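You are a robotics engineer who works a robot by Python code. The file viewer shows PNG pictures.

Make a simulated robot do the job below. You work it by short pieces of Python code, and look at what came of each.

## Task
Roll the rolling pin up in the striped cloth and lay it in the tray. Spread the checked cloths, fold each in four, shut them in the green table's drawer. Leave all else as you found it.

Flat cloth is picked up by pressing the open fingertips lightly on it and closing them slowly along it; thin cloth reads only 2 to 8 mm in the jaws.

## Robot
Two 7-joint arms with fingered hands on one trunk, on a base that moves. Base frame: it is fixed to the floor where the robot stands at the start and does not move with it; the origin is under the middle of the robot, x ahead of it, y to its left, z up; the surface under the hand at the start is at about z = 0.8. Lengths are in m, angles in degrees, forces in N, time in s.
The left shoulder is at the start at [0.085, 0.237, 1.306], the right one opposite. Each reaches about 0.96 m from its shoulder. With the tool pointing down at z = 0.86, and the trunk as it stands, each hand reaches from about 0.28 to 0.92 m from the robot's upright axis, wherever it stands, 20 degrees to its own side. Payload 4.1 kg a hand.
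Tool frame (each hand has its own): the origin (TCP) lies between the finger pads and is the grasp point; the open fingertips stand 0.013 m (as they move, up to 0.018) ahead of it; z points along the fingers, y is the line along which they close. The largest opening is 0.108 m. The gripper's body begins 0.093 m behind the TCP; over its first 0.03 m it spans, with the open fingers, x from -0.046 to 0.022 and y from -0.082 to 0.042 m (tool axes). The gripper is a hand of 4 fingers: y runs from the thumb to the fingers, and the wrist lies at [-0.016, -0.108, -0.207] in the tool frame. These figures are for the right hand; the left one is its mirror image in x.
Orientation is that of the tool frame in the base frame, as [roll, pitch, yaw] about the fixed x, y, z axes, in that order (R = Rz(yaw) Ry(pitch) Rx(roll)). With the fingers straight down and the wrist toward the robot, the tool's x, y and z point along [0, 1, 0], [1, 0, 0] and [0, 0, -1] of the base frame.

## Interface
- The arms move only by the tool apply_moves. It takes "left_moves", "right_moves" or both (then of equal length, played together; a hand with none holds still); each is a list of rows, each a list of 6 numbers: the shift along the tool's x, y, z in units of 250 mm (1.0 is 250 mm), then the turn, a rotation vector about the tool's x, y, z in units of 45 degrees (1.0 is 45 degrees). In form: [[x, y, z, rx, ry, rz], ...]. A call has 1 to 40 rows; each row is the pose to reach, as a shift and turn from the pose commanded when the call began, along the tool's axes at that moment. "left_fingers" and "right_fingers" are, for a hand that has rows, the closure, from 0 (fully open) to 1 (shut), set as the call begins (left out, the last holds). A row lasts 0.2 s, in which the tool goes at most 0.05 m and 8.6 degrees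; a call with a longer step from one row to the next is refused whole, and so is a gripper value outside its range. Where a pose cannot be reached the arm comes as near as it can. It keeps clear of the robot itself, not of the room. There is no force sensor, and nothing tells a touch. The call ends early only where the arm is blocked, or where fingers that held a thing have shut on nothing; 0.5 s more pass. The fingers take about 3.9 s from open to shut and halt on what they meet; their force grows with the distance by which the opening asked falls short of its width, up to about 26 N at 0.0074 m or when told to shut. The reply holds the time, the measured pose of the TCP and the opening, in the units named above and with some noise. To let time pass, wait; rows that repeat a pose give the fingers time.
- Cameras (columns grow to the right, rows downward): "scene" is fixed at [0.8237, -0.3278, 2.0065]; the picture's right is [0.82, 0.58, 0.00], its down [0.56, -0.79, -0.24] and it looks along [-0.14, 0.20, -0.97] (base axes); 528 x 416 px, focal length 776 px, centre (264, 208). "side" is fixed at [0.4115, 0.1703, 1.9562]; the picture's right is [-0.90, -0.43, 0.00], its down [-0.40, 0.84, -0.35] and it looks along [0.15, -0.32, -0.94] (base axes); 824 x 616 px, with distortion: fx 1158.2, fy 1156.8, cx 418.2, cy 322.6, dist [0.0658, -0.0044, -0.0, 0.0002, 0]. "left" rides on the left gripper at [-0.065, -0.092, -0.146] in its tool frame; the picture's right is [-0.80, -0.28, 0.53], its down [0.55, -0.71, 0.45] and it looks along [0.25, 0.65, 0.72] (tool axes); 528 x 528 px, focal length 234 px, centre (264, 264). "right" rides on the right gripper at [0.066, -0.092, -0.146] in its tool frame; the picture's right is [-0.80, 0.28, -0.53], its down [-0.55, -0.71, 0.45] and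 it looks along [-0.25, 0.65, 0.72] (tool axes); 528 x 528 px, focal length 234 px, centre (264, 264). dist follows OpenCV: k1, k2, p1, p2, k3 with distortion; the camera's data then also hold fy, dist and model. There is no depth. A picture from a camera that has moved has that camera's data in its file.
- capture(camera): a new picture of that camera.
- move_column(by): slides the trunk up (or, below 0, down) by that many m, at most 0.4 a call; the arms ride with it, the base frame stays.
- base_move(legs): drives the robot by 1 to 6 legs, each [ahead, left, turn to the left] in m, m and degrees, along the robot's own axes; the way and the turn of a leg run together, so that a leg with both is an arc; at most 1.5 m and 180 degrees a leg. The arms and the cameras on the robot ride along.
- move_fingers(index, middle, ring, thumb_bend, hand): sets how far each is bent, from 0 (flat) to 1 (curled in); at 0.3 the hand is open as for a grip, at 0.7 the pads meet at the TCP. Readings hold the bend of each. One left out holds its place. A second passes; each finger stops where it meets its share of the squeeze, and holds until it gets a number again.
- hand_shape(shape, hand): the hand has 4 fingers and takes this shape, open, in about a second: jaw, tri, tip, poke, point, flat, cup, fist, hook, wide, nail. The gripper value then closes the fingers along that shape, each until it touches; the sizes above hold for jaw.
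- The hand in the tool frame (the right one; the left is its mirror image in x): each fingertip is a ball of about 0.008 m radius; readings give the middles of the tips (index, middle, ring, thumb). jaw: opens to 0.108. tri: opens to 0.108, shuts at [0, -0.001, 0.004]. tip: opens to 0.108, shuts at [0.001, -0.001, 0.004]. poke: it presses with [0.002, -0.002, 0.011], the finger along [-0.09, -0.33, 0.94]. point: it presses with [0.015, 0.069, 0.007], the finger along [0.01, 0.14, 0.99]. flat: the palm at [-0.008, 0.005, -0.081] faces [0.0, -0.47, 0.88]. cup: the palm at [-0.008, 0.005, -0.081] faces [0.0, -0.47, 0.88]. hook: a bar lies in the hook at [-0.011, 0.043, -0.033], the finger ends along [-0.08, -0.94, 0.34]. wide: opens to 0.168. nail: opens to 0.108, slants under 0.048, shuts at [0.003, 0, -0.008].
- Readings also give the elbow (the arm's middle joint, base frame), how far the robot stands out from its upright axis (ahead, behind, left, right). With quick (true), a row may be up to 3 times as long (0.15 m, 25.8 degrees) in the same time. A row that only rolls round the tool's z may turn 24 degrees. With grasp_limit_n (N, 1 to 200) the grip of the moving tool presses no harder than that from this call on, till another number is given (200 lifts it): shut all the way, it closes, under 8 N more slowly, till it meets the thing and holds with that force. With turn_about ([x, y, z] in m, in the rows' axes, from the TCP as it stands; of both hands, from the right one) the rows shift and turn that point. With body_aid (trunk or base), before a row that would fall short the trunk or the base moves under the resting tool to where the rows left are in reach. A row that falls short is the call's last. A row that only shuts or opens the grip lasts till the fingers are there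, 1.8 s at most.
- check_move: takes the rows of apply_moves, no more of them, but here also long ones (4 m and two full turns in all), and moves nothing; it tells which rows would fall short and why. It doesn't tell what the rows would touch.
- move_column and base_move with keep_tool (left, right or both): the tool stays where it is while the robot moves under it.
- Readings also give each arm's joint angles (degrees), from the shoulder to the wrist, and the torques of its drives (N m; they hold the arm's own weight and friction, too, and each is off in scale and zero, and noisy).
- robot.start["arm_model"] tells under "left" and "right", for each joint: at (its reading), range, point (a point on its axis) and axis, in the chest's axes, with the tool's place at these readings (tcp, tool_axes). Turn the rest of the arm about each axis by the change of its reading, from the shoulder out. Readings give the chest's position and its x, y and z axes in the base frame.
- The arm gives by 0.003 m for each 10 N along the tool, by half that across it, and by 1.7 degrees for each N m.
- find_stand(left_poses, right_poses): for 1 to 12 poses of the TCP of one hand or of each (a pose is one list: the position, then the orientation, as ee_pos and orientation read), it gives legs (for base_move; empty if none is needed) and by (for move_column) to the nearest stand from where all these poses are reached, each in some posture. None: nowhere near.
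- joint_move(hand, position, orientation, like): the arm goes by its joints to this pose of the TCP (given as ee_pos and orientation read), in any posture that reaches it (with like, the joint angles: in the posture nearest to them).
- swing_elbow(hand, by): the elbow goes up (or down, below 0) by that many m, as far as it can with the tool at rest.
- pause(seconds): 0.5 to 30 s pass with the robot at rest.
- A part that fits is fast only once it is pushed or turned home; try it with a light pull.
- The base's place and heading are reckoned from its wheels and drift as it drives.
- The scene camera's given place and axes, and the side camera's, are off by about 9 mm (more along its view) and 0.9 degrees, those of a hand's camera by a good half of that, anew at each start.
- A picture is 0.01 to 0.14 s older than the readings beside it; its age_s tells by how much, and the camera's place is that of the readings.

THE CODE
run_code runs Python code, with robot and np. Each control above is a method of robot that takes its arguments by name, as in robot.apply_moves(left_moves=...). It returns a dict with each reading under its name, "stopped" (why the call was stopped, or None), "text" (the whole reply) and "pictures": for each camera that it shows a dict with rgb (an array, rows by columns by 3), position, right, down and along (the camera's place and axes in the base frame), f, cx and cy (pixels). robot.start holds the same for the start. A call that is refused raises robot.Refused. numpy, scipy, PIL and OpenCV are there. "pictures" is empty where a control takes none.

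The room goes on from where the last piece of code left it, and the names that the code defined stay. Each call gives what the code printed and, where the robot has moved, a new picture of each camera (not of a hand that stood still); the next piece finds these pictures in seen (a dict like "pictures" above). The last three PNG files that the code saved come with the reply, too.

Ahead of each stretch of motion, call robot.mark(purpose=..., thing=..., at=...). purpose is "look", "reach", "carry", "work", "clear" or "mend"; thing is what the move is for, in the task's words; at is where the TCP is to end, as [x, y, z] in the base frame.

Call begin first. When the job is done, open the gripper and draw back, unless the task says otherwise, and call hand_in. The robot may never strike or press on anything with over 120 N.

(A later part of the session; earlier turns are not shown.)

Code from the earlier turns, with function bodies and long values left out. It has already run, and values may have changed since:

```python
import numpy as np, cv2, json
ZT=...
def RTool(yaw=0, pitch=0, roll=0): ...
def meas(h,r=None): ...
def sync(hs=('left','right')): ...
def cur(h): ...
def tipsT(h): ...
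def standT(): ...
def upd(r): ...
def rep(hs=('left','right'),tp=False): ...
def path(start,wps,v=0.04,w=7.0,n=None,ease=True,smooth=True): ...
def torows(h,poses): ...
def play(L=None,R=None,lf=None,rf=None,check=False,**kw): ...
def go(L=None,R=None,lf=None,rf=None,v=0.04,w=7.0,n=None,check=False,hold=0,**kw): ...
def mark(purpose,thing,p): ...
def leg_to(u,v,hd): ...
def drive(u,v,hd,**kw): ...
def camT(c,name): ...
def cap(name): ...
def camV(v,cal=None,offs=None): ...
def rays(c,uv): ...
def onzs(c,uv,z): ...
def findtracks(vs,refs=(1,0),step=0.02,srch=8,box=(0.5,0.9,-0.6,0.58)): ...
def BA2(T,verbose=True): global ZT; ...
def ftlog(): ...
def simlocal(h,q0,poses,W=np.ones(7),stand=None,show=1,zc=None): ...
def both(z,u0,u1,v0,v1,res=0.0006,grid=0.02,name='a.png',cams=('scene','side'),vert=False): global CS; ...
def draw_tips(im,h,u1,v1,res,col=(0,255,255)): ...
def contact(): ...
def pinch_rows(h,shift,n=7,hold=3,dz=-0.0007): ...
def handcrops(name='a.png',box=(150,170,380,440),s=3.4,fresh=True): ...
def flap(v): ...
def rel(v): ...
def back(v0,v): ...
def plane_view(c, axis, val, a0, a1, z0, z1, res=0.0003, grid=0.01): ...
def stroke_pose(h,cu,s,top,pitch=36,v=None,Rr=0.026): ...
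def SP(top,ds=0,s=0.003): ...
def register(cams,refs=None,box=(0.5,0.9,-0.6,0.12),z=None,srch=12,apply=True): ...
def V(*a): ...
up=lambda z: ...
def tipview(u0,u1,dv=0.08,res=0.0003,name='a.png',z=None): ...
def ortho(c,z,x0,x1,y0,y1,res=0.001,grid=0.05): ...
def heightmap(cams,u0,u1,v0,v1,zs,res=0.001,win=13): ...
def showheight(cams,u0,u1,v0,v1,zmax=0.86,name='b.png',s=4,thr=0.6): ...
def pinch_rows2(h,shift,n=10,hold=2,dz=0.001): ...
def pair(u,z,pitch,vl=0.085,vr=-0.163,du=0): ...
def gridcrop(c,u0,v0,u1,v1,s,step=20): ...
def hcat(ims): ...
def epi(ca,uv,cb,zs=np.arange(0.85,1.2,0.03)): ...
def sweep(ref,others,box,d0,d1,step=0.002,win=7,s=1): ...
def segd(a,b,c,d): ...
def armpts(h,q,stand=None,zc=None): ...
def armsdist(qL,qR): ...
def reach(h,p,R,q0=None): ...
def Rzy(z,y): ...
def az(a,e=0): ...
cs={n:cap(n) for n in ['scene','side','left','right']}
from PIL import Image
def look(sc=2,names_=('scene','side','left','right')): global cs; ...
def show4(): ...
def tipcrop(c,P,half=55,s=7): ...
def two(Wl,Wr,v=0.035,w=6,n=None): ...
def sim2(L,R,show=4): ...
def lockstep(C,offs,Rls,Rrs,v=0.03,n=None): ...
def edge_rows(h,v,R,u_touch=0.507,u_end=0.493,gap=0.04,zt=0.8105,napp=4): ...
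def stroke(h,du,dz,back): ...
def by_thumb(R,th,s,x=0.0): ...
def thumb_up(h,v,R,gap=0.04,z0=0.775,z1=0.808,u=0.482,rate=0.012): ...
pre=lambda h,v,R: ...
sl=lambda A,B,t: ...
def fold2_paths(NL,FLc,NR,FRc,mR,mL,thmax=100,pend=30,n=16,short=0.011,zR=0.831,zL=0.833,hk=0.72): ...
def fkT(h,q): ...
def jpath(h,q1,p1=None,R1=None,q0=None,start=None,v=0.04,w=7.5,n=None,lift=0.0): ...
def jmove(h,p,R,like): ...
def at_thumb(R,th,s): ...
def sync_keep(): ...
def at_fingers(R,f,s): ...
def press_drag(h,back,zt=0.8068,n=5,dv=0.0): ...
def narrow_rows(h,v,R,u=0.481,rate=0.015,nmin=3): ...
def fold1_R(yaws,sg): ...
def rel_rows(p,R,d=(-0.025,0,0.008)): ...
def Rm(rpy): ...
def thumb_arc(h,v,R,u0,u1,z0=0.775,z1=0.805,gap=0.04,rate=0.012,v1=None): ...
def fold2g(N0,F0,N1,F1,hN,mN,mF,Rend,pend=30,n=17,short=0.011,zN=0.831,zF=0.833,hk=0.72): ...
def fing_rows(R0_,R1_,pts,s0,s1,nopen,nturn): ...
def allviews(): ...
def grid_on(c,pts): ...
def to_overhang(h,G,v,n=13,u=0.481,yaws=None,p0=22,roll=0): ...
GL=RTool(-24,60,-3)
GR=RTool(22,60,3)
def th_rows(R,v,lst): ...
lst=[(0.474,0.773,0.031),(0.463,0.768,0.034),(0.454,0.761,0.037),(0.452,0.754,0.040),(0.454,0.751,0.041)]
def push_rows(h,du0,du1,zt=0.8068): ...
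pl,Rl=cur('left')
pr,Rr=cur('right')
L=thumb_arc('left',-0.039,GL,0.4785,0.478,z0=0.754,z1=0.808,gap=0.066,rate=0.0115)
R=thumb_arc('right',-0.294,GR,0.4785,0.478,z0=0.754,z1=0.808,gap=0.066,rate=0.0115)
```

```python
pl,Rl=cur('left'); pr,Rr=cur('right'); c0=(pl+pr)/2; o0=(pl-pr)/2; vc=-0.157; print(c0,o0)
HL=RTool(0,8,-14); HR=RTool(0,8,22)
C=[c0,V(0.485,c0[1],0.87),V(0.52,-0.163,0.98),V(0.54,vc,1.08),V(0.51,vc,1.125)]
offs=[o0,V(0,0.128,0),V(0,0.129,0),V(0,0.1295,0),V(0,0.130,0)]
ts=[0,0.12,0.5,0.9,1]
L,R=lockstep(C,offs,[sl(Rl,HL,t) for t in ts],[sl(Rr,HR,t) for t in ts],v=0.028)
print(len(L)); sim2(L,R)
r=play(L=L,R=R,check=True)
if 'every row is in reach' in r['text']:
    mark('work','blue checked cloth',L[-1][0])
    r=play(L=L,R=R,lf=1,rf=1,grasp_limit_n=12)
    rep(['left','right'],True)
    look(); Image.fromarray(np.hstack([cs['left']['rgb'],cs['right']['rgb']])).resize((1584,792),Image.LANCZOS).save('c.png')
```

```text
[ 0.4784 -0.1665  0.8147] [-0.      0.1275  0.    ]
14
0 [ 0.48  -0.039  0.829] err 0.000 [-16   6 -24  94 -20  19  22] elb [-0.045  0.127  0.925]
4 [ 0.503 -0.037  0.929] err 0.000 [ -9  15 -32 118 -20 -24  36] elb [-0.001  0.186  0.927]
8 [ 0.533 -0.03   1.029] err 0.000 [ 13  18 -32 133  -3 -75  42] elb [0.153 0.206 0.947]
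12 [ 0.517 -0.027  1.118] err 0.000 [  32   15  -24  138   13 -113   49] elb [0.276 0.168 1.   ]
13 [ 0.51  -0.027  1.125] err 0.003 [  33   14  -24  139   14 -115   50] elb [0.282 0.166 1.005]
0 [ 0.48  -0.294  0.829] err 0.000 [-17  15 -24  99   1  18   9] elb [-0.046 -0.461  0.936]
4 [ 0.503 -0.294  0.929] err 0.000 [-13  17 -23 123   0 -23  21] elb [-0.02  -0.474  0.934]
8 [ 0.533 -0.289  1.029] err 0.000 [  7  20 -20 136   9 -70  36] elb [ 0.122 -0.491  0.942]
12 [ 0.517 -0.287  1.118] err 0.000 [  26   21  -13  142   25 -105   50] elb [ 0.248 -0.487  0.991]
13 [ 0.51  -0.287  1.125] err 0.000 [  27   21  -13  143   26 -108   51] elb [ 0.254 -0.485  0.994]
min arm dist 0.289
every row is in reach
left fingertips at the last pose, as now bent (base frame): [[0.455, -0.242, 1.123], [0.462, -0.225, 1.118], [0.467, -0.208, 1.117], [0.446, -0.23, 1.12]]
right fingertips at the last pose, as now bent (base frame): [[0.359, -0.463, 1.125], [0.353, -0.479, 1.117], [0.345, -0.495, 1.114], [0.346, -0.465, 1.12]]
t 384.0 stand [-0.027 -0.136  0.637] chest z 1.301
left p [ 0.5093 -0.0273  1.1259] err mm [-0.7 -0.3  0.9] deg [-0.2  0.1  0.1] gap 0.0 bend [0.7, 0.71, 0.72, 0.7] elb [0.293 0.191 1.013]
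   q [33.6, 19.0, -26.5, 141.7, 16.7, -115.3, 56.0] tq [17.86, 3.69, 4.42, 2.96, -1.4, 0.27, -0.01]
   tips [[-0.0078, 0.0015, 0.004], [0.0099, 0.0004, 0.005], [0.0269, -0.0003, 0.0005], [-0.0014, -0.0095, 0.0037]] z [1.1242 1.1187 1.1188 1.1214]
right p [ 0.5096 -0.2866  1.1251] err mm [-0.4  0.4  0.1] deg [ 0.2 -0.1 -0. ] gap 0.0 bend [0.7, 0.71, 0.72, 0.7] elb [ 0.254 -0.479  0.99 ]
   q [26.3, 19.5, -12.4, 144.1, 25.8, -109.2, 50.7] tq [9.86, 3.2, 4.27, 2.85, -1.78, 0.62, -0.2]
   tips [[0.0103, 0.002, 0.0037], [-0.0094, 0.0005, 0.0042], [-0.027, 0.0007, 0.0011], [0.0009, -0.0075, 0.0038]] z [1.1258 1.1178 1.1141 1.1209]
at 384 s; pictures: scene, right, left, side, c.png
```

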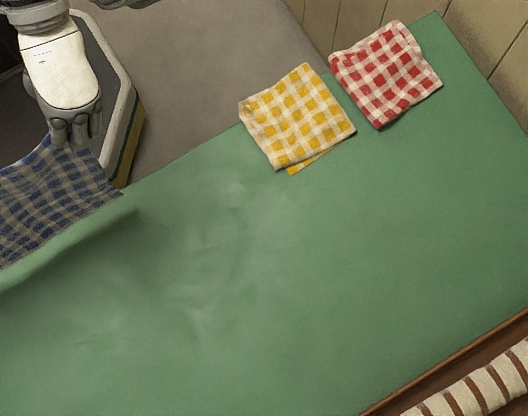

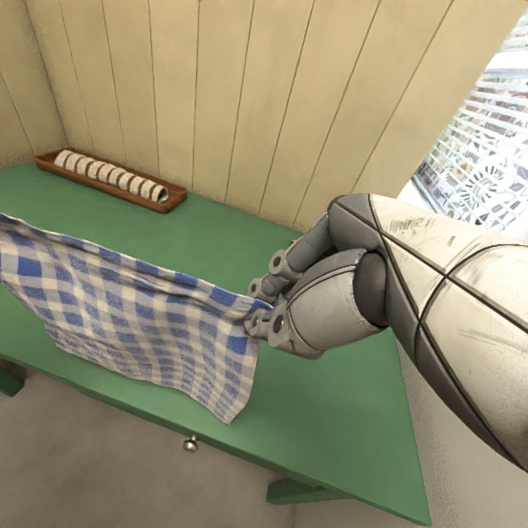

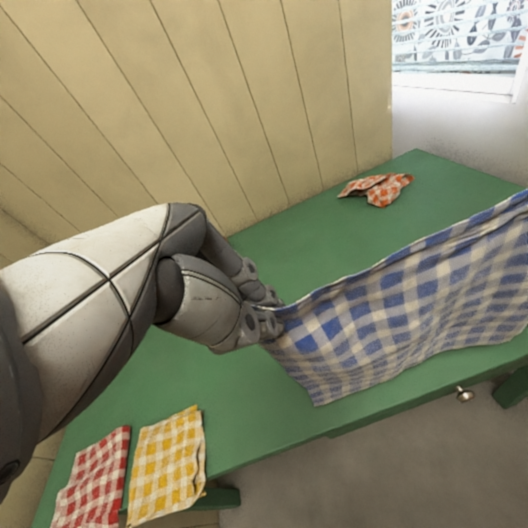

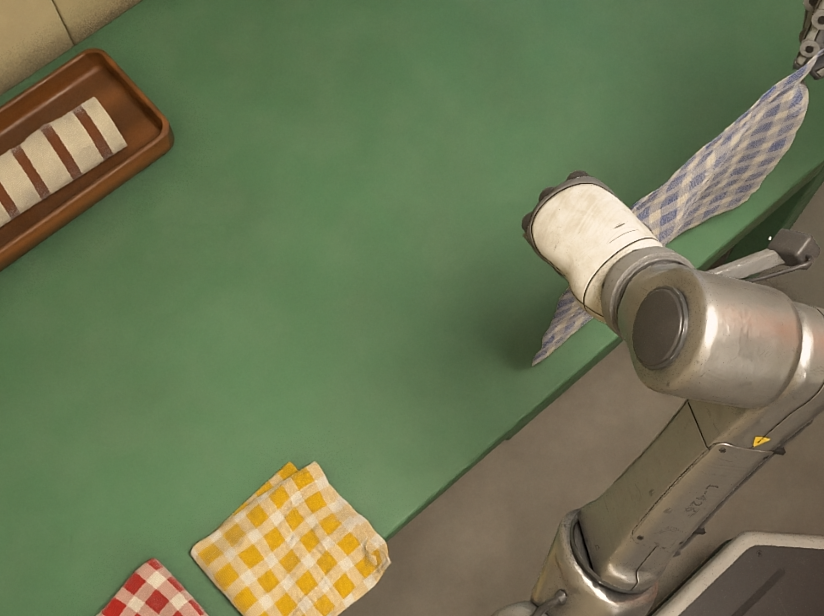

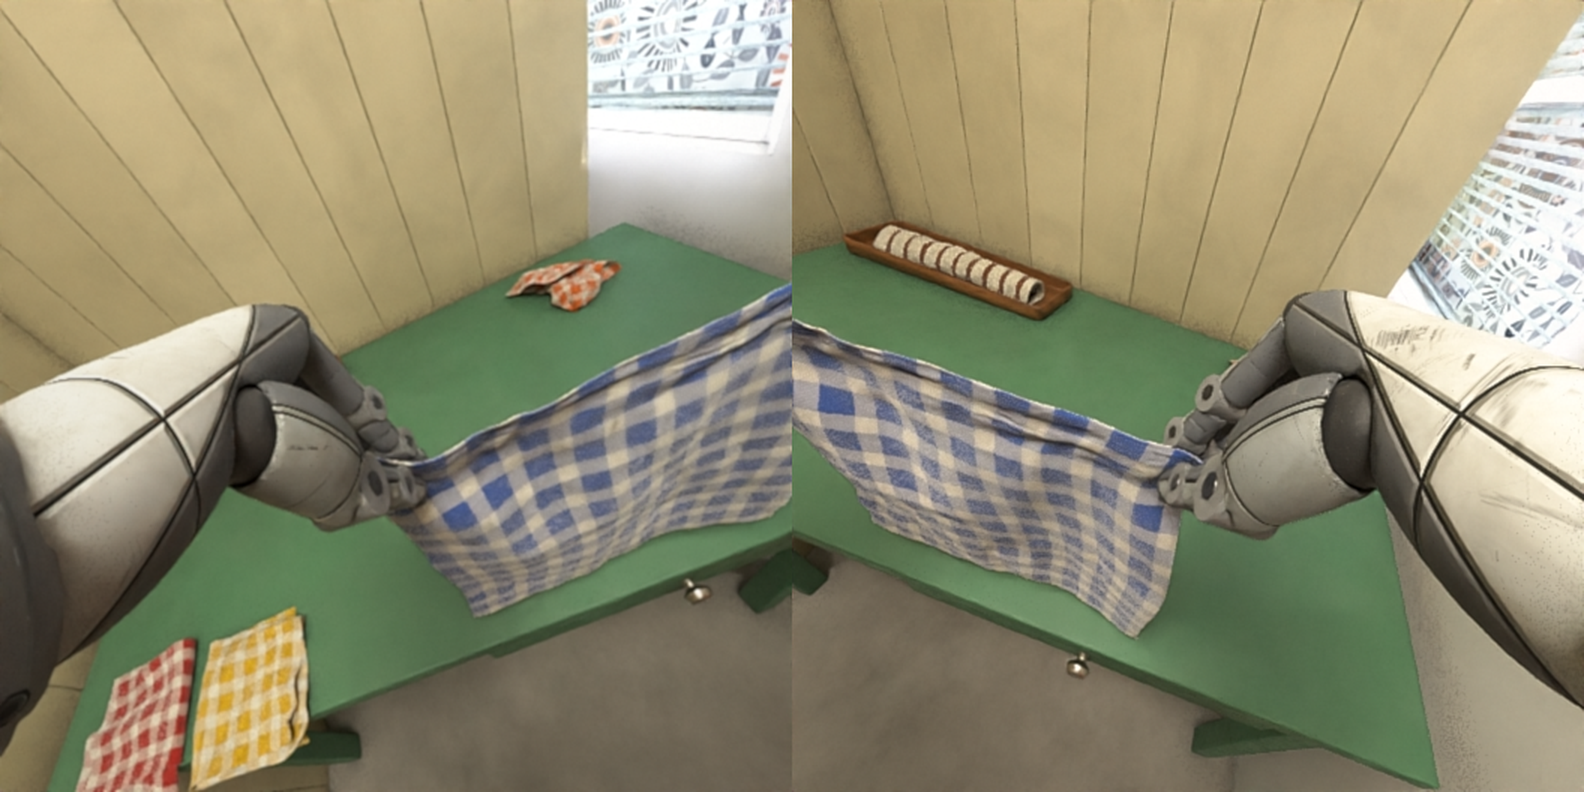

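```python
pl,Rl=cur('left'); pr,Rr=cur('right'); c0=(pl+pr)/2; o0=(pl-pr)/2
C=[c0]+[V(u,vc,z) for u,z in [(0.478,1.075),(0.468,1.018),(0.52,0.95),(0.63,0.87),(0.71,0.834),(0.739,0.823)]]
offs=[o0]*7
pit=[8,0,-5,-8,-8,-3,0]; rl_=[-14,-22,-24,-20,-16,-14,-14]
L,R=lockstep(C,offs,[RTool(0,p,a) for p,a in zip(pit,rl_)],[RTool(0,p,22) for p in pit],v=0.026)
print(len(L)); sim2(L,R)
r=play(L=L,R=R,check=True)
if 'every row is in reach' in r['text']:
    mark('work','blue checked cloth',L[-1][0])
    r=play(L=L,R=R)
    rep(['left','right'],True)
    look(); both(ZT,0.42,0.80,-0.37,0.05,name='a.png')
```

```text
20
0 [ 0.501 -0.027  1.114] err 0.000 [  32   18  -26  141   18 -114   56] elb [0.275 0.192 1.006]
4 [ 0.468 -0.027  1.023] err 0.000 [  18   17  -23  139   22 -105   55] elb [0.189 0.194 0.957]
8 [ 0.524 -0.027  0.946] err 0.000 [ 19  17 -26 122  21 -95  50] elb [0.195 0.195 0.96 ]
12 [ 0.603 -0.027  0.886] err 0.000 [ 25  16 -27 102  21 -82  45] elb [0.233 0.183 0.976]
16 [ 0.69  -0.027  0.842] err 0.000 [ 33  14 -29  80  20 -66  41] elb [0.281 0.159 1.002]
19 [ 0.739 -0.027  0.823] err 0.000 [ 38  12 -29  66  19 -55  39] elb [0.306 0.14  1.02 ]
0 [ 0.501 -0.287  1.114] err 0.000 [  25   20  -12  144   26 -110   51] elb [ 0.246 -0.479  0.987]
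4 [ 0.468 -0.287  1.023] err 0.000 [  15   18  -15  141   26 -107   50] elb [ 0.18  -0.479  0.956]
8 [ 0.524 -0.287  0.946] err 0.000 [ 15  18 -17 124  25 -94  44] elb [ 0.178 -0.475  0.953]
12 [ 0.603 -0.287  0.886] err 0.000 [ 20  17 -17 104  26 -81  38] elb [ 0.214 -0.463  0.965]
16 [ 0.69  -0.287  0.842] err 0.000 [ 29  15 -18  82  27 -65  32] elb [ 0.264 -0.444  0.989]
19 [ 0.739 -0.287  0.823] err 0.000 [ 34  14 -18  69  28 -54  28] elb [ 0.294 -0.429  1.007]
min arm dist 0.291
every row is in reach
left fingertips at the last pose, as now bent (base frame): [[0.665, -0.33, 0.821], [0.671, -0.314, 0.816], [0.677, -0.298, 0.816], [0.657, -0.319, 0.82]]
right fingertips at the last pose, as now bent (base frame): [[0.57, -0.553, 0.823], [0.562, -0.569, 0.816], [0.555, -0.584, 0.812], [0.558, -0.557, 0.821]]
t 390.0 stand [-0.027 -0.136  0.737] chest z 1.3009
left p [ 0.7382 -0.0275  0.8221] err mm [-0.8 -0.5 -0.9] deg [-0.3  0.4  0. ] gap 0.0 bend [0.7, 0.71, 0.72, 0.7] elb [0.305 0.142 1.013]
   q [36.3, 12.1, -28.4, 68.5, 18.2, -56.2, 38.6] tq [22.44, 4.59, 4.32, 7.97, -1.81, 0.62, -0.09]
   tips [[-0.0078, 0.0015, 0.004], [0.0099, 0.0004, 0.005], [0.0269, -0.0003, 0.0005], [-0.0012, -0.0091, 0.0042]] z [0.8201 0.8148 0.815  0.8184]
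right p [ 0.7381 -0.2865  0.8216] err mm [-0.9  0.5 -1.4] deg [ 0.1 -0.  -0.2] gap 0.0 bend [0.7, 0.71, 0.72, 0.7] elb [ 0.291 -0.427  1.002]
   q [32.8, 13.1, -17.5, 70.3, 26.8, -54.7, 27.8] tq [14.02, 4.01, 4.33, 6.02, -1.98, 0.93, -0.19]
   tips [[0.0103, 0.002, 0.0037], [-0.0094, 0.0005, 0.0042], [-0.027, 0.0007, 0.0011], [0.0009, -0.0075, 0.0038]] z [0.822  0.8142 0.8104 0.8184]
at 390 s; pictures: scene, right, left, side, a.png
```

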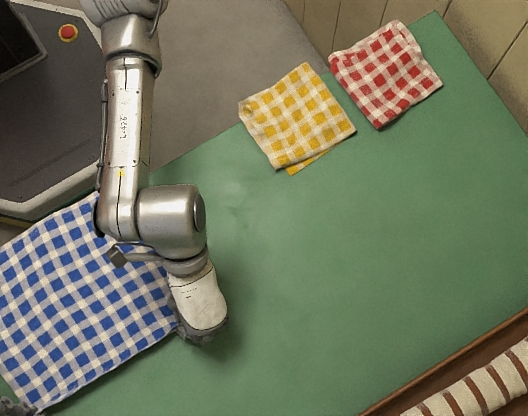

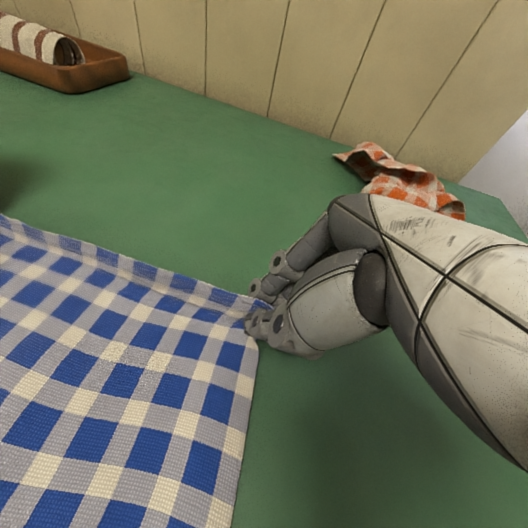

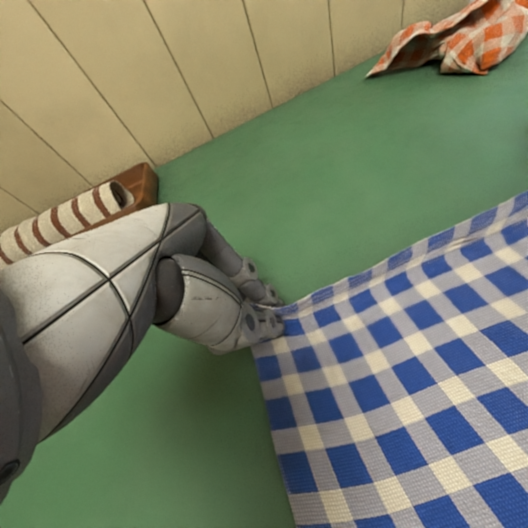

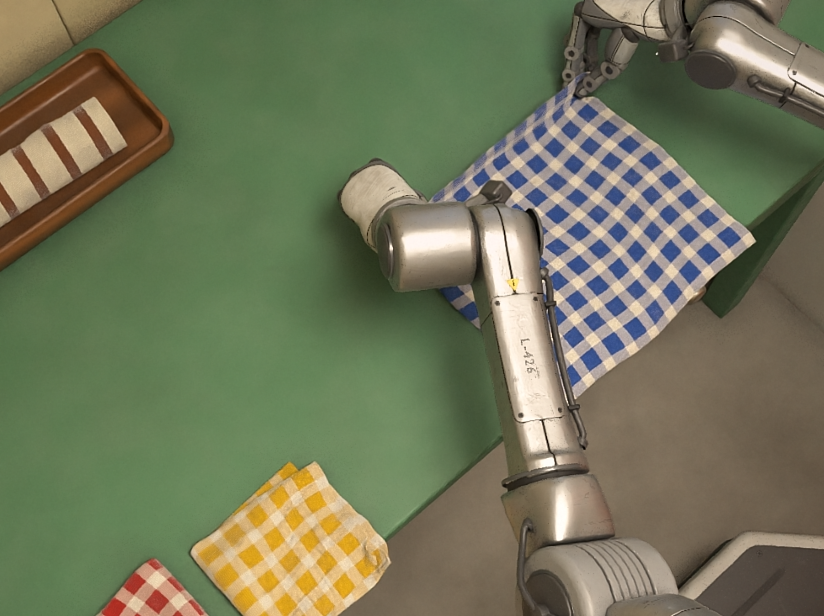

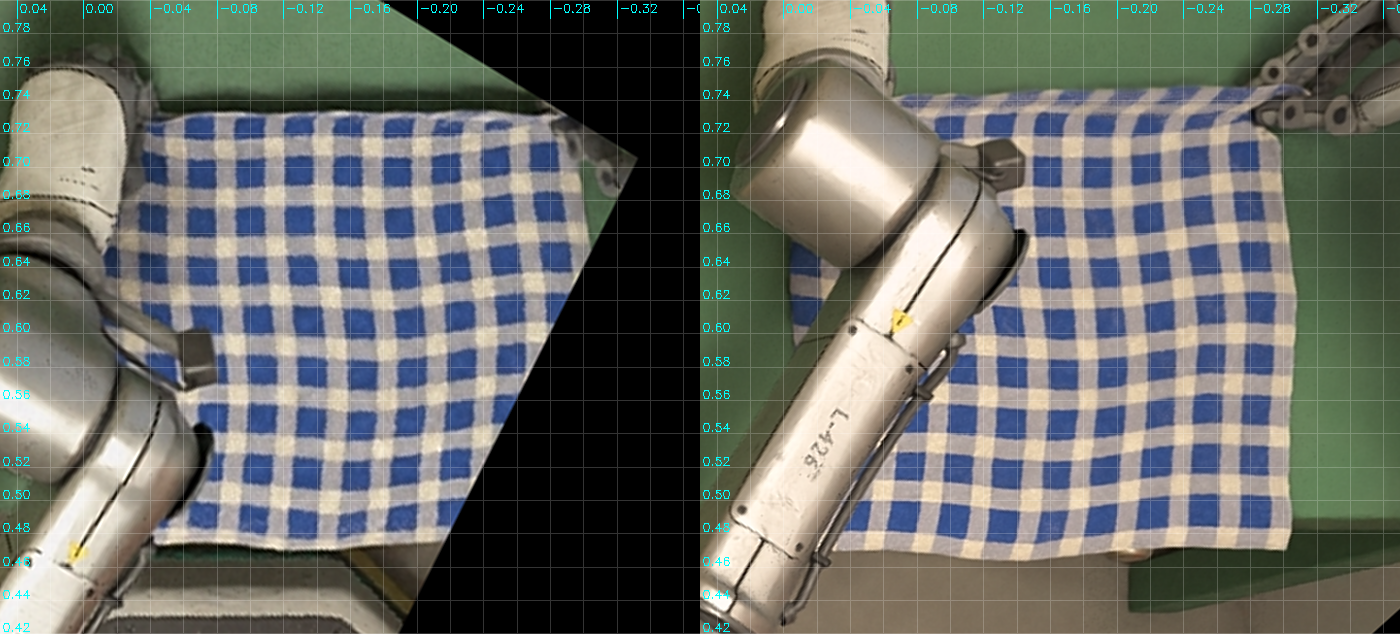

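```python
pl,Rl=cur('left'); pr,Rr=cur('right'); c0=(pl+pr)/2; o0=(pl-pr)/2
vf=-0.154
C=[c0]+[V(u,v_,z) for u,v_,z in [(0.706,vc,0.871),(0.632,vc+0.001,0.905),(0.556,vf,0.877),(0.511,vf,0.842),(0.498,vf,0.829)]]
offs=[o0]+[V(0,0.1295,0)]*5
L,R=lockstep(C,offs,fold1_R([0,-4,-15,-23,-21,-18],1),fold1_R([0,6,21,28,25,22],-1),v=0.024)
sim2(L,R,show=3)
r=play(L=L,R=R,check=True)
if 'every row is in reach' in r['text']:
    mark('work','blue checked cloth',L[-1][0])
    r=play(L=L,R=R)
    rep(['left','right'],True)
    look(); both(ZT+0.004,0.42,0.70,-0.37,0.05,name='a.png')
```

```text
0 [ 0.733 -0.027  0.836] err 0.000 [ 36  12 -29  70  17 -56  38] elb [0.297 0.146 1.013]
3 [ 0.686 -0.027  0.885] err 0.000 [ 26  17 -30  92  11 -54  36] elb [0.238 0.185 0.979]
6 [ 0.621 -0.026  0.904] err 0.000 [ 12  21 -31 105   5 -37  31] elb [0.149 0.22  0.95 ]
9 [ 0.555 -0.024  0.876] err 0.000 [ -2  20 -31 105  -2 -10  24] elb [0.052 0.219 0.934]
12 [ 0.504 -0.024  0.835] err 0.000 [-13   9 -26  98  -8  10  14] elb [-0.026  0.15   0.924]
13 [ 0.498 -0.024  0.829] err 0.000 [-15   7 -25  97  -8  12  12] elb [-0.034  0.137  0.924]
0 [ 0.733 -0.287  0.836] err 0.000 [ 32  14 -17  73  27 -55  27] elb [ 0.285 -0.434  1.001]
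3 [ 0.686 -0.286  0.885] err 0.000 [ 22  18 -18  93  28 -53  21] elb [ 0.227 -0.471  0.974]
6 [ 0.621 -0.285  0.904] err 0.000 [ 10  24 -21 108  33 -38   7] elb [ 0.145 -0.516  0.957]
9 [ 0.555 -0.284  0.876] err 0.000 [ -1  30 -27 110  39 -10  -7] elb [ 0.065 -0.551  0.96 ]
12 [ 0.504 -0.284  0.835] err 0.000 [-11  24 -30 106  35   8 -16] elb [-0.004 -0.519  0.947]
13 [ 0.498 -0.284  0.829] err 0.000 [-12  23 -30 105  35  10 -17] elb [-0.013 -0.509  0.945]
min arm dist 0.288
every row is in reach
left fingertips at the last pose, as now bent (base frame): [[0.443, -0.234, 0.829], [0.456, -0.221, 0.826], [0.466, -0.207, 0.827], [0.443, -0.225, 0.819]]
right fingertips at the last pose, as now bent (base frame): [[0.348, -0.453, 0.829], [0.349, -0.473, 0.827], [0.347, -0.49, 0.827], [0.342, -0.462, 0.821]]
t 393.5 stand [-0.027 -0.136  0.737] chest z 1.3008
left p [ 0.4972 -0.025   0.8278] err mm [-0.8 -0.5 -1.2] deg [0.1 0.  0. ] gap 0.0 bend [0.7, 0.71, 0.72, 0.7] elb [-0.035  0.135  0.925]
   q [-15.8, 7.0, -24.6, 97.6, -9.1, 12.6, 12.8] tq [5.28, -0.58, 2.16, 8.42, -0.85, 1.04, -0.02]
   tips [[-0.0078, 0.0015, 0.004], [0.0099, 0.0004, 0.005], [0.0269, -0.0003, 0.0005], [-0.0003, -0.0103, 0.0037]] z [0.8273 0.8248 0.8257 0.8172]
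right p [ 0.4979 -0.2836  0.8283] err mm [-0.1 -0.1 -0.7] deg [ 0.1 -0.  -0.1] gap 0.0 bend [0.7, 0.71, 0.72, 0.7] elb [-0.014 -0.505  0.944]
   q [-12.6, 22.6, -30.3, 105.3, 32.4, 10.8, -15.8] tq [2.87, 2.64, 4.05, 6.28, -1.28, 1.59, -0.19]
   tips [[0.011, 0.0023, 0.004], [-0.0094, 0.0005, 0.0042], [-0.027, 0.0007, 0.0011], [0.0009, -0.0075, 0.0038]] z [0.8286 0.8258 0.8267 0.82  ]
at 394 s; pictures: scene, right, left, side, a.png
```

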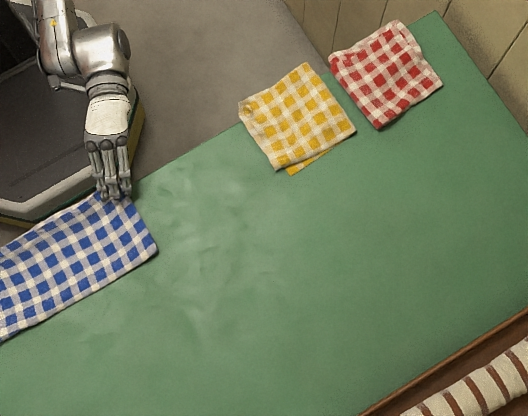

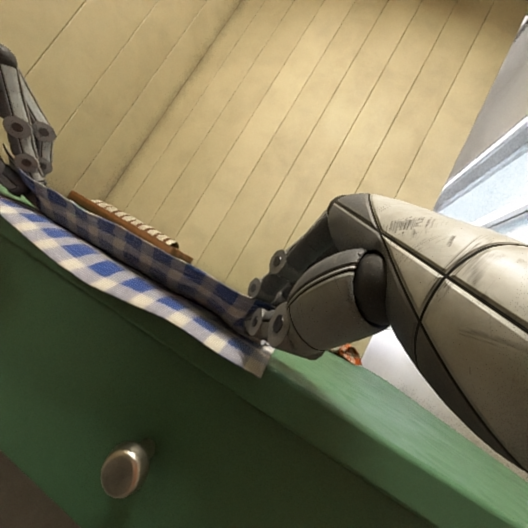

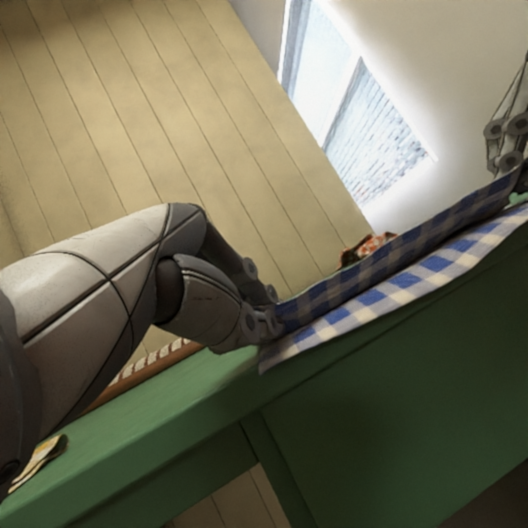

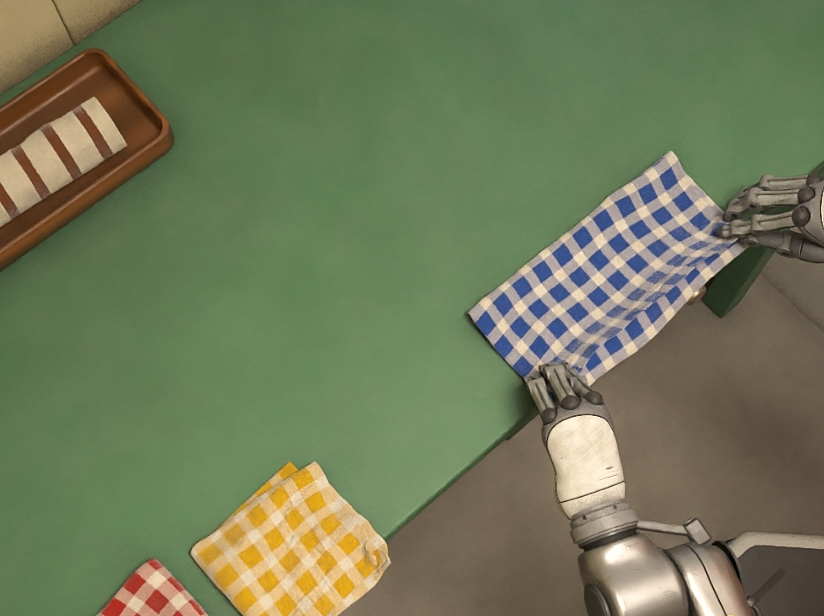

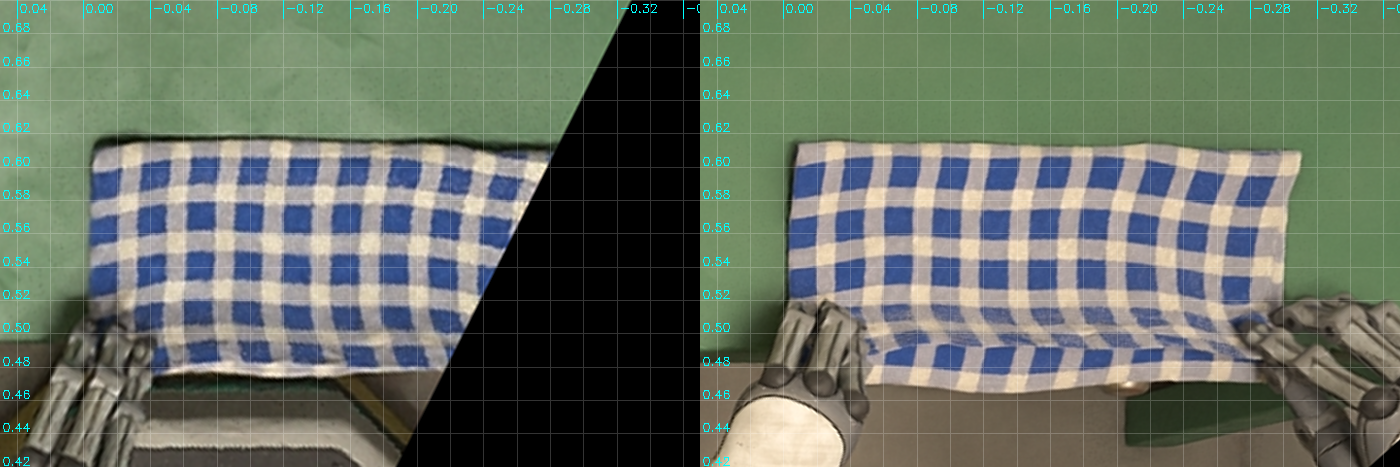

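```python
pl,Rl=cur('left'); pr,Rr=cur('right')
L=rel_rows(pl,Rl,(-0.032,0,0.010)); R=rel_rows(pr,Rr,(-0.032,0,0.010))
mark('clear','blue checked cloth',L[-1][0])
r=play(L=L,R=R,lf=0.63,rf=0.63,grasp_limit_n=12)
rep(['left','right'],True)
look(); both(ZT+0.004,0.42,0.70,-0.37,0.05,name='a.png')
Image.fromarray(np.hstack([cs['left']['rgb'][200:440,160:460],cs['right']['rgb'][200:440,68:368]])).resize((1500,600),Image.LANCZOS).save('c.png')
```

```text
t 395.3 stand [-0.027 -0.136  0.737] chest z 1.3007
left p [ 0.4648 -0.0247  0.8386] err mm [-1.2 -0.2 -0.4] deg [ 0.2 -0.   0.1] gap 0.0409 bend [0.55, 0.55, 0.55, 0.55] elb [-0.068  0.136  0.933]
   q [-20.5, 7.6, -25.7, 102.6, -10.5, 12.0, 12.6] tq [2.82, -0.53, -0.03, 8.58, -0.88, 1.32, 0.19]
   tips [[-0.0086, 0.028, 0.0038], [0.0109, 0.0285, 0.0046], [0.0275, 0.0281, -0.0004], [0.0026, -0.0289, 0.0031]] z [0.8602 0.859  0.8606 0.8128]
right p [ 0.4659 -0.2838  0.8386] err mm [-0.1 -0.3 -0.4] deg [-0.1  0.  -0.1] gap 0.0407 bend [0.55, 0.55, 0.55, 0.55] elb [-0.046 -0.507  0.951]
   q [-17.2, 23.1, -30.2, 110.2, 30.8, 10.1, -16.2] tq [1.66, 2.49, 2.51, 6.96, -1.28, 1.36, -0.09]
   tips [[0.0095, 0.0275, 0.0036], [-0.01, 0.028, 0.0044], [-0.0278, 0.0287, 0.0001], [-0.0017, -0.0284, 0.0034]] z [0.8599 0.8588 0.8607 0.8131]
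at 395 s; pictures: scene, right, left, side, a.png, c.png
```

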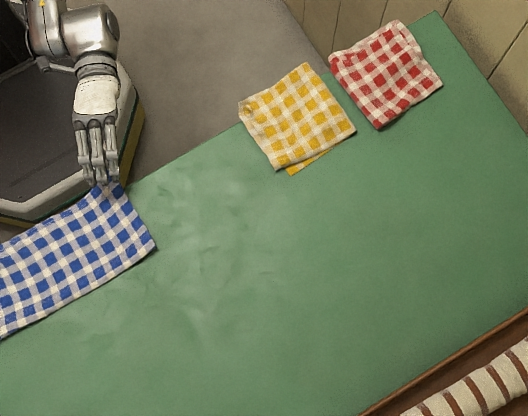

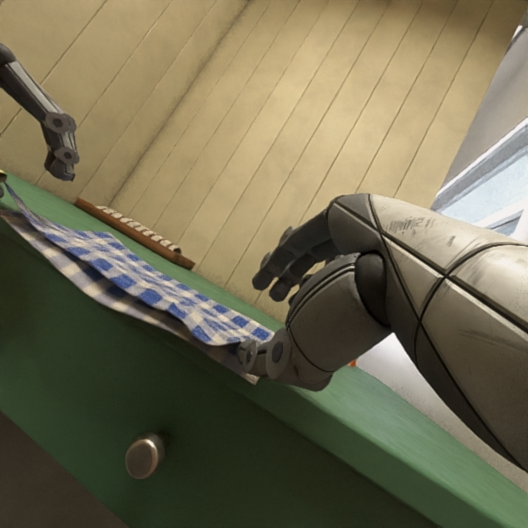

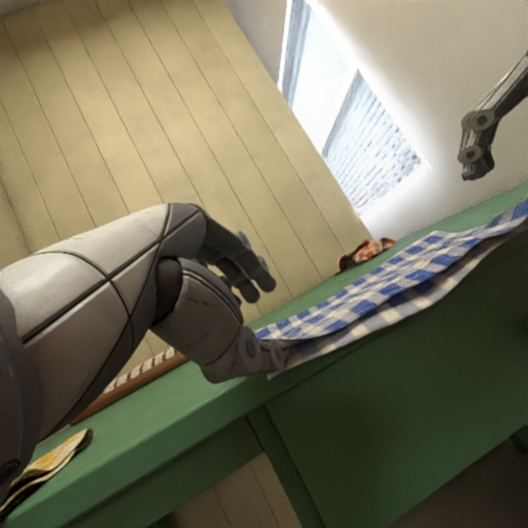

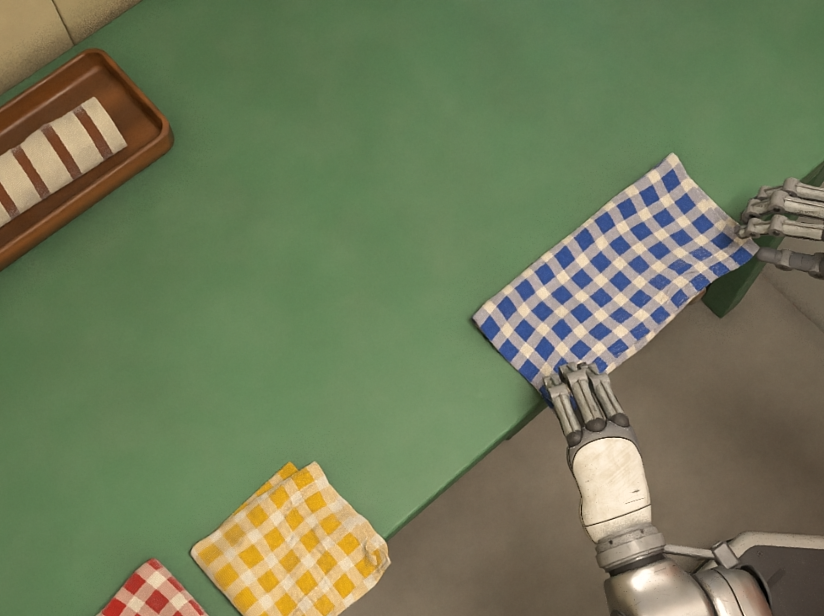

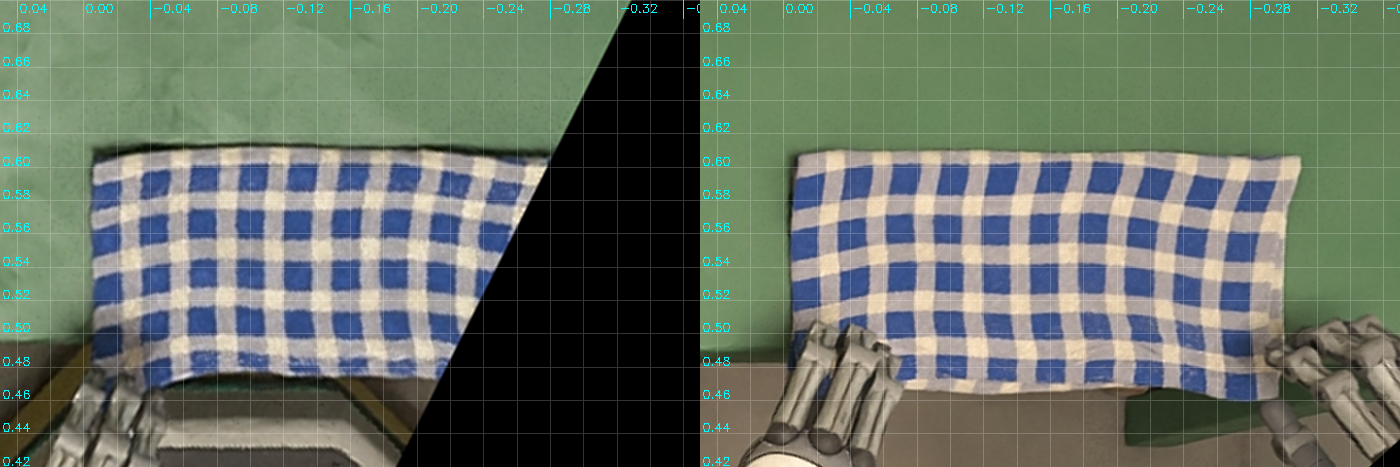

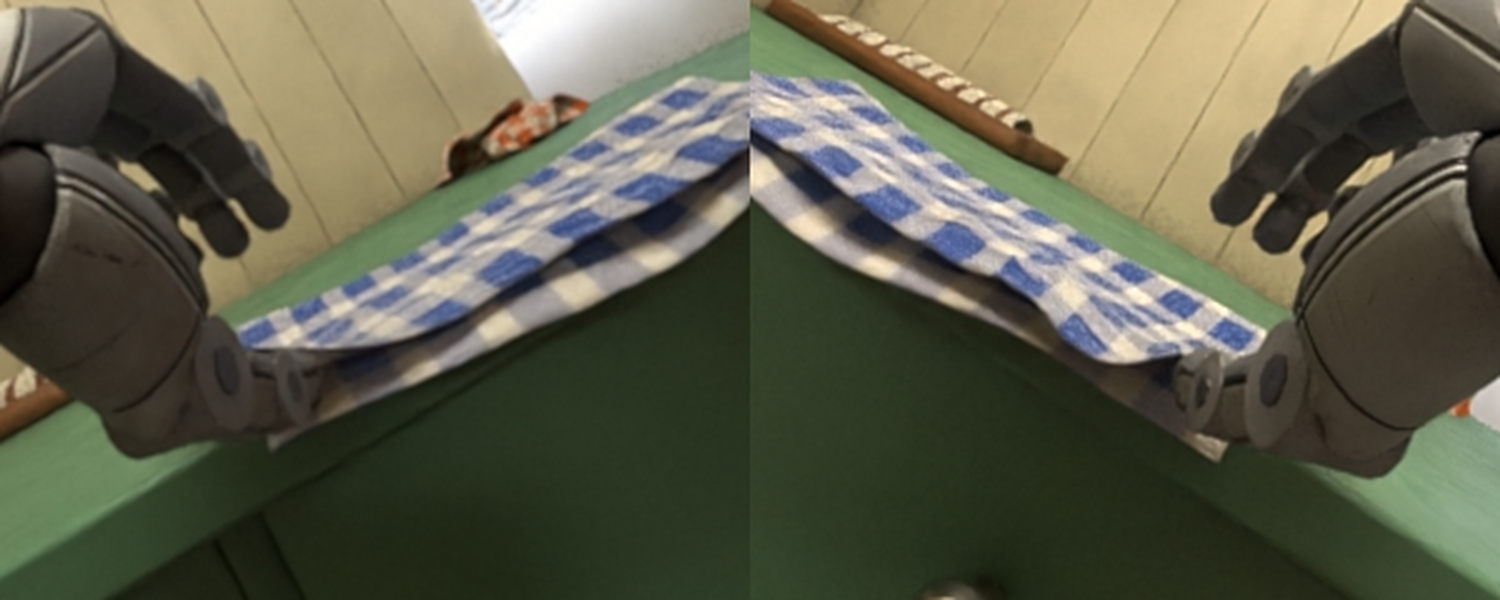

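```python
pl,Rl=cur('left'); pr,Rr=cur('right')
GR=RTool(22,60,3); vR=-0.280
R=[(by_thumb(sl(Rr,GR,t),V(u,vR-0.004*(1-t),z),s),sl(Rr,GR,t)) for u,z,s,t in [(0.449,0.808,0.031,.15),(0.443,0.797,0.034,.4),(0.441,0.781,0.037,.7),(0.446,0.765,0.040,.9),(0.459,0.755,0.041,1),(0.474,0.752,0.041,1),(0.484,0.751,0.041,1)]]
pa=R[-1][0]; b=pa+up(0.8068-(pa+GR[:,1]*0.041+GR[:,2]*0.004)[2]); print(pa,b)
R+=[((pa+b)/2-up(0.002),GR),(b,GR),(b,GR),(b+V(-0.004,0,0),GR),(b+V(-0.008,0,0),GR),(b+V(-0.009,0,0),GR),(b+V(-0.009,0,0),GR),(b+V(-0.009,0,0.010),GR),(b+V(-0.006,0,0.016),GR)]
PL=RTool(-92,0.7); pinchL=V(0.588,-0.270,0.8128)
Wl=[(pl+V(-0.016,0.002,-0.002),Rl),(pl+V(-0.018,0.002,0.03),sl(Rl,PL,0.12)),(V(0.50,-0.07,0.905),sl(Rl,PL,0.5)),(V(0.575,-0.17,0.89),sl(Rl,PL,0.92)),(V(0.588,-0.215,0.872),PL)]
L=path(cur('left'),Wl,v=0.04,w=7.2); print(len(L),len(R))
R+= [R[-1]]*(len(L)-len(R))
sim2(L,R,show=3)
r=play(L=L,R=R,check=True)
```

```text
[ 0.5007 -0.2734  0.788 ] [ 0.5007 -0.2734  0.7733]
15 16
0 [ 0.45  -0.023  0.837] err 0.000 [-21   9 -27 103 -11  12  13] elb [-0.08   0.144  0.936]
3 [ 0.456 -0.03   0.886] err 0.000 [ -9  32 -39 117  -9  -9  24] elb [0.001 0.29  0.966]
6 [ 0.495 -0.065  0.905] err 0.000 [ 19  48 -59 118   7 -21  29] elb [0.172 0.363 1.048]
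9 [ 0.537 -0.11   0.901] err 0.000 [ 53  49 -85 111  33 -18  23] elb [0.329 0.332 1.169]
12 [ 0.578 -0.176  0.888] err 0.000 [ 100   21 -139   92   76   18   19] elb [0.441 0.093 1.365]
14 [ 0.588 -0.215  0.872] err 0.015 [ 101    9 -147   78   64   27   39] elb [0.435 0.022 1.346]
0 [ 0.463 -0.278  0.836] err 0.000 [-17  22 -30 109  30  11 -17] elb [-0.049 -0.502  0.949]
3 [ 0.462 -0.274  0.801] err 0.000 [-16  21 -34 100  30  22 -19] elb [-0.037 -0.496  0.944]
6 [ 0.501 -0.273  0.788] err 0.000 [-10  20 -34  94  32  24 -18] elb [ 0.002 -0.491  0.936]
9 [ 0.501 -0.273  0.773] err 0.000 [ -9  20 -36  91  32  27 -17] elb [ 0.01  -0.492  0.936]
12 [ 0.492 -0.273  0.773] err 0.000 [-10  21 -36  91  32  27 -18] elb [ 0.002 -0.492  0.937]
15 [ 0.495 -0.273  0.789] err 0.000 [-11  20 -34  95  32  24 -18] elb [-0.004 -0.492  0.937]
min arm dist 0.19
every row is in reach
left fingertips at the last pose, as now bent (base frame): [[0.435, -0.458, 0.868], [0.451, -0.465, 0.868], [0.467, -0.473, 0.872], [0.468, -0.41, 0.869]]
right fingertips at the last pose, as now bent (base frame): [[0.362, -0.444, 0.812], [0.363, -0.463, 0.811], [0.36, -0.481, 0.813], [0.333, -0.455, 0.763]]
at 395 s; pictures: scene, side
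```

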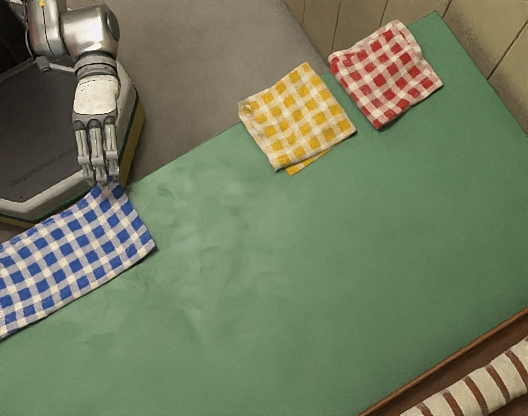

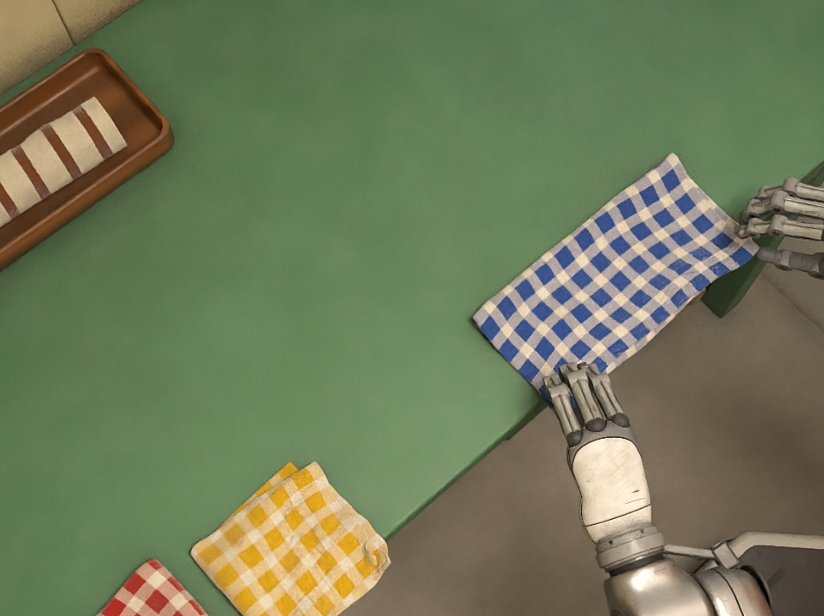

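```python
Wl=[(pl+V(-0.016,0.002,-0.002),Rl),(pl+V(-0.016,0.002,0.03),RTool(-20,46,-5)),(V(0.49,-0.05,0.895),RTool(-30,20,-2)),(V(0.545,-0.125,0.895),RTool(-60,3,0)),(V(0.588,-0.215,0.872),PL)]
L=path(cur('left'),Wl,v=0.04,w=7.6); print(len(L),len(R))
R=R[:16]+[R[15]]*(len(L)-16)
sim2(L,None,show=2)
r=play(L=L,R=R,check=True)
```

```text
16 16
0 [ 0.45  -0.023  0.838] err 0.000 [-21   9 -27 104 -11  11  13] elb [-0.081  0.141  0.936]
2 [ 0.453 -0.024  0.877] err 0.000 [-16  18 -32 119 -12 -19  21] elb [-0.051  0.202  0.939]
4 [ 0.477 -0.04   0.893] err 0.000 [ -2  26 -39 124  -3 -44  25] elb [0.046 0.252 0.946]
6 [ 0.501 -0.061  0.895] err 0.000 [ 12  30 -44 123  12 -57  24] elb [0.143 0.274 0.971]
8 [ 0.525 -0.094  0.895] err 0.000 [ 26  32 -49 117  29 -60  17] elb [0.227 0.275 1.009]
10 [ 0.548 -0.13   0.895] err 0.000 [ 38  30 -54 108  46 -61   6] elb [0.299 0.251 1.051]
12 [ 0.568 -0.169  0.887] err 0.000 [ 47  27 -58  97  61 -58 -11] elb [0.343 0.215 1.081]
14 [ 0.585 -0.207  0.875] err 0.000 [ 54  20 -60  83  75 -58 -30] elb [0.375 0.163 1.105]
15 [ 0.588 -0.215  0.872] err 0.000 [ 55  19 -60  80  77 -59 -34] elb [0.38  0.15  1.109]
min arm dist 0.191
every row is in reach
left fingertips at the last pose, as now bent (base frame): [[0.435, -0.458, 0.868], [0.451, -0.465, 0.868], [0.467, -0.473, 0.872], [0.468, -0.41, 0.869]]
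right fingertips at the last pose, as now bent (base frame): [[0.362, -0.444, 0.812], [0.363, -0.463, 0.811], [0.36, -0.481, 0.813], [0.333, -0.455, 0.763]]
at 395 s; pictures: scene, side
```

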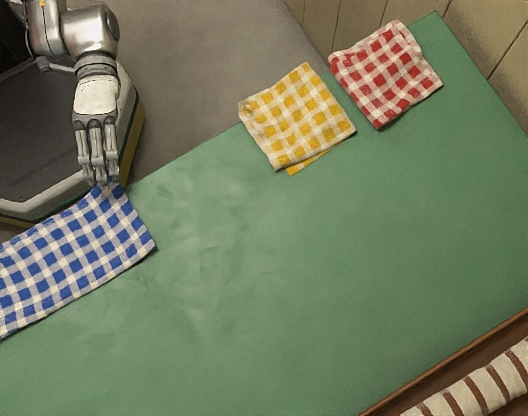

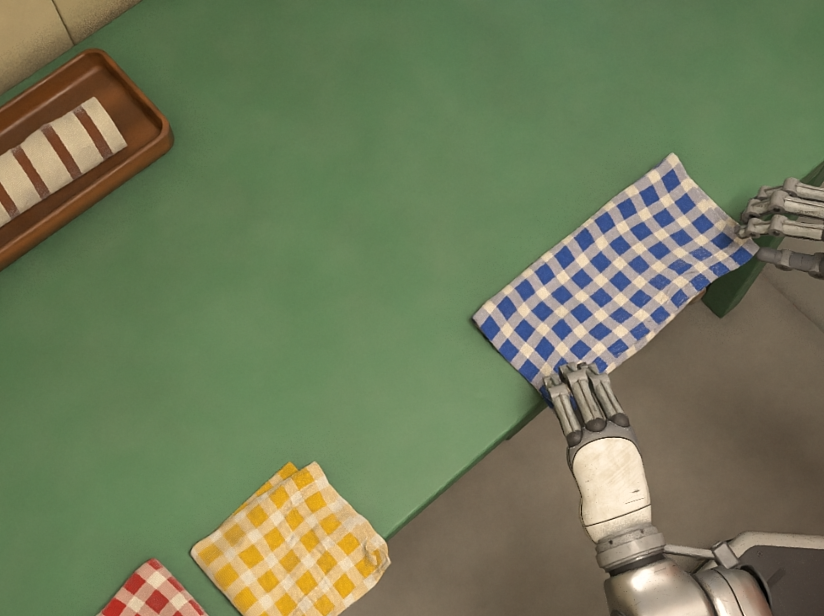

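```python
pb=pl+V(-0.019,0.003,-0.003)
Wl=[(pb+V(0,0,0.033),RTool(-20,46,-5)),(V(0.49,-0.05,0.895),RTool(-30,20,-2)),(V(0.545,-0.125,0.895),RTool(-60,3,0)),(V(0.588,-0.215,0.872),PL)]
L=[(pl+V(-0.009,0.001,-0.003),Rl),(pb,Rl)]+path((pb,Rl),Wl,v=0.04,w=7.6)
R=R[:16]+[R[15]]*(len(L)-16)
r=play(L=L,R=R,check=True)
if 'every row is in reach' in r['text']:
    mark('reach','blue checked cloth',R[-1][0])
    r=play(L=L,R=R,lf=0.667,rf=0.39)
    rep(['left','right'],True); print(tipsT('right')[3])
    look(); both(ZT+0.004,0.42,0.70,-0.37,0.05,name='a.png')
    Image.fromarray(np.hstack([ortho(cs['left'],ZT+0.004,0.43,0.65,-0.36,-0.14,0.0003,0.02),plane_view(cs['right'],'u',0.47,-0.35,-0.17,0.70,0.92,res=0.0003)])).save('b.png')
```

```text
every row is in reach
left fingertips at the last pose, as now bent (base frame): [[0.435, -0.458, 0.868], [0.451, -0.465, 0.868], [0.467, -0.473, 0.872], [0.468, -0.41, 0.869]]
right fingertips at the last pose, as now bent (base frame): [[0.362, -0.444, 0.812], [0.363, -0.463, 0.811], [0.36, -0.481, 0.813], [0.333, -0.455, 0.763]]
t 399.3 stand [-0.027 -0.136  0.737] chest z 1.3016
left p [ 0.5883 -0.2157  0.8713] err mm [ 0.3 -0.7 -0.7] deg [-0.1  0.2 -0.1] gap 0.0361 bend [0.56, 0.57, 0.57, 0.57] elb [0.378 0.151 1.096]
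   q [52.9, 18.6, -57.4, 81.7, 74.3, -61.3, -33.8] tq [24.84, 3.72, 7.27, 4.76, -0.64, 0.68, 0.14]
   tips [[-0.0075, 0.0262, 0.0038], [0.0107, 0.0257, 0.0042], [0.0287, 0.0257, 0.0004], [0.0025, -0.0258, 0.0024]] z [0.8679 0.8674 0.8712 0.8685]
right p [ 0.4945 -0.2741  0.7885] err mm [-0.2 -0.6 -0.8] deg [-0.1  0.1  0. ] gap 0.0649 bend [0.46, 0.46, 0.45, 0.46] elb [-0.003 -0.494  0.939]
   q [-10.8, 21.0, -35.0, 95.1, 32.3, 24.1, -18.9] tq [3.39, 1.93, 2.47, 6.4, -1.38, 1.39, -0.12]
   tips [[0.0094, 0.04, 0.0034], [-0.0101, 0.0407, 0.0037], [-0.0282, 0.0409, 0.0002], [-0.0041, -0.0403, 0.0027]] z [0.8216 0.8216 0.823  0.7522]
[ 0.4795 -0.2844  0.7522]
at 399 s; pictures: scene, right, left, side, a.png, b.png
```

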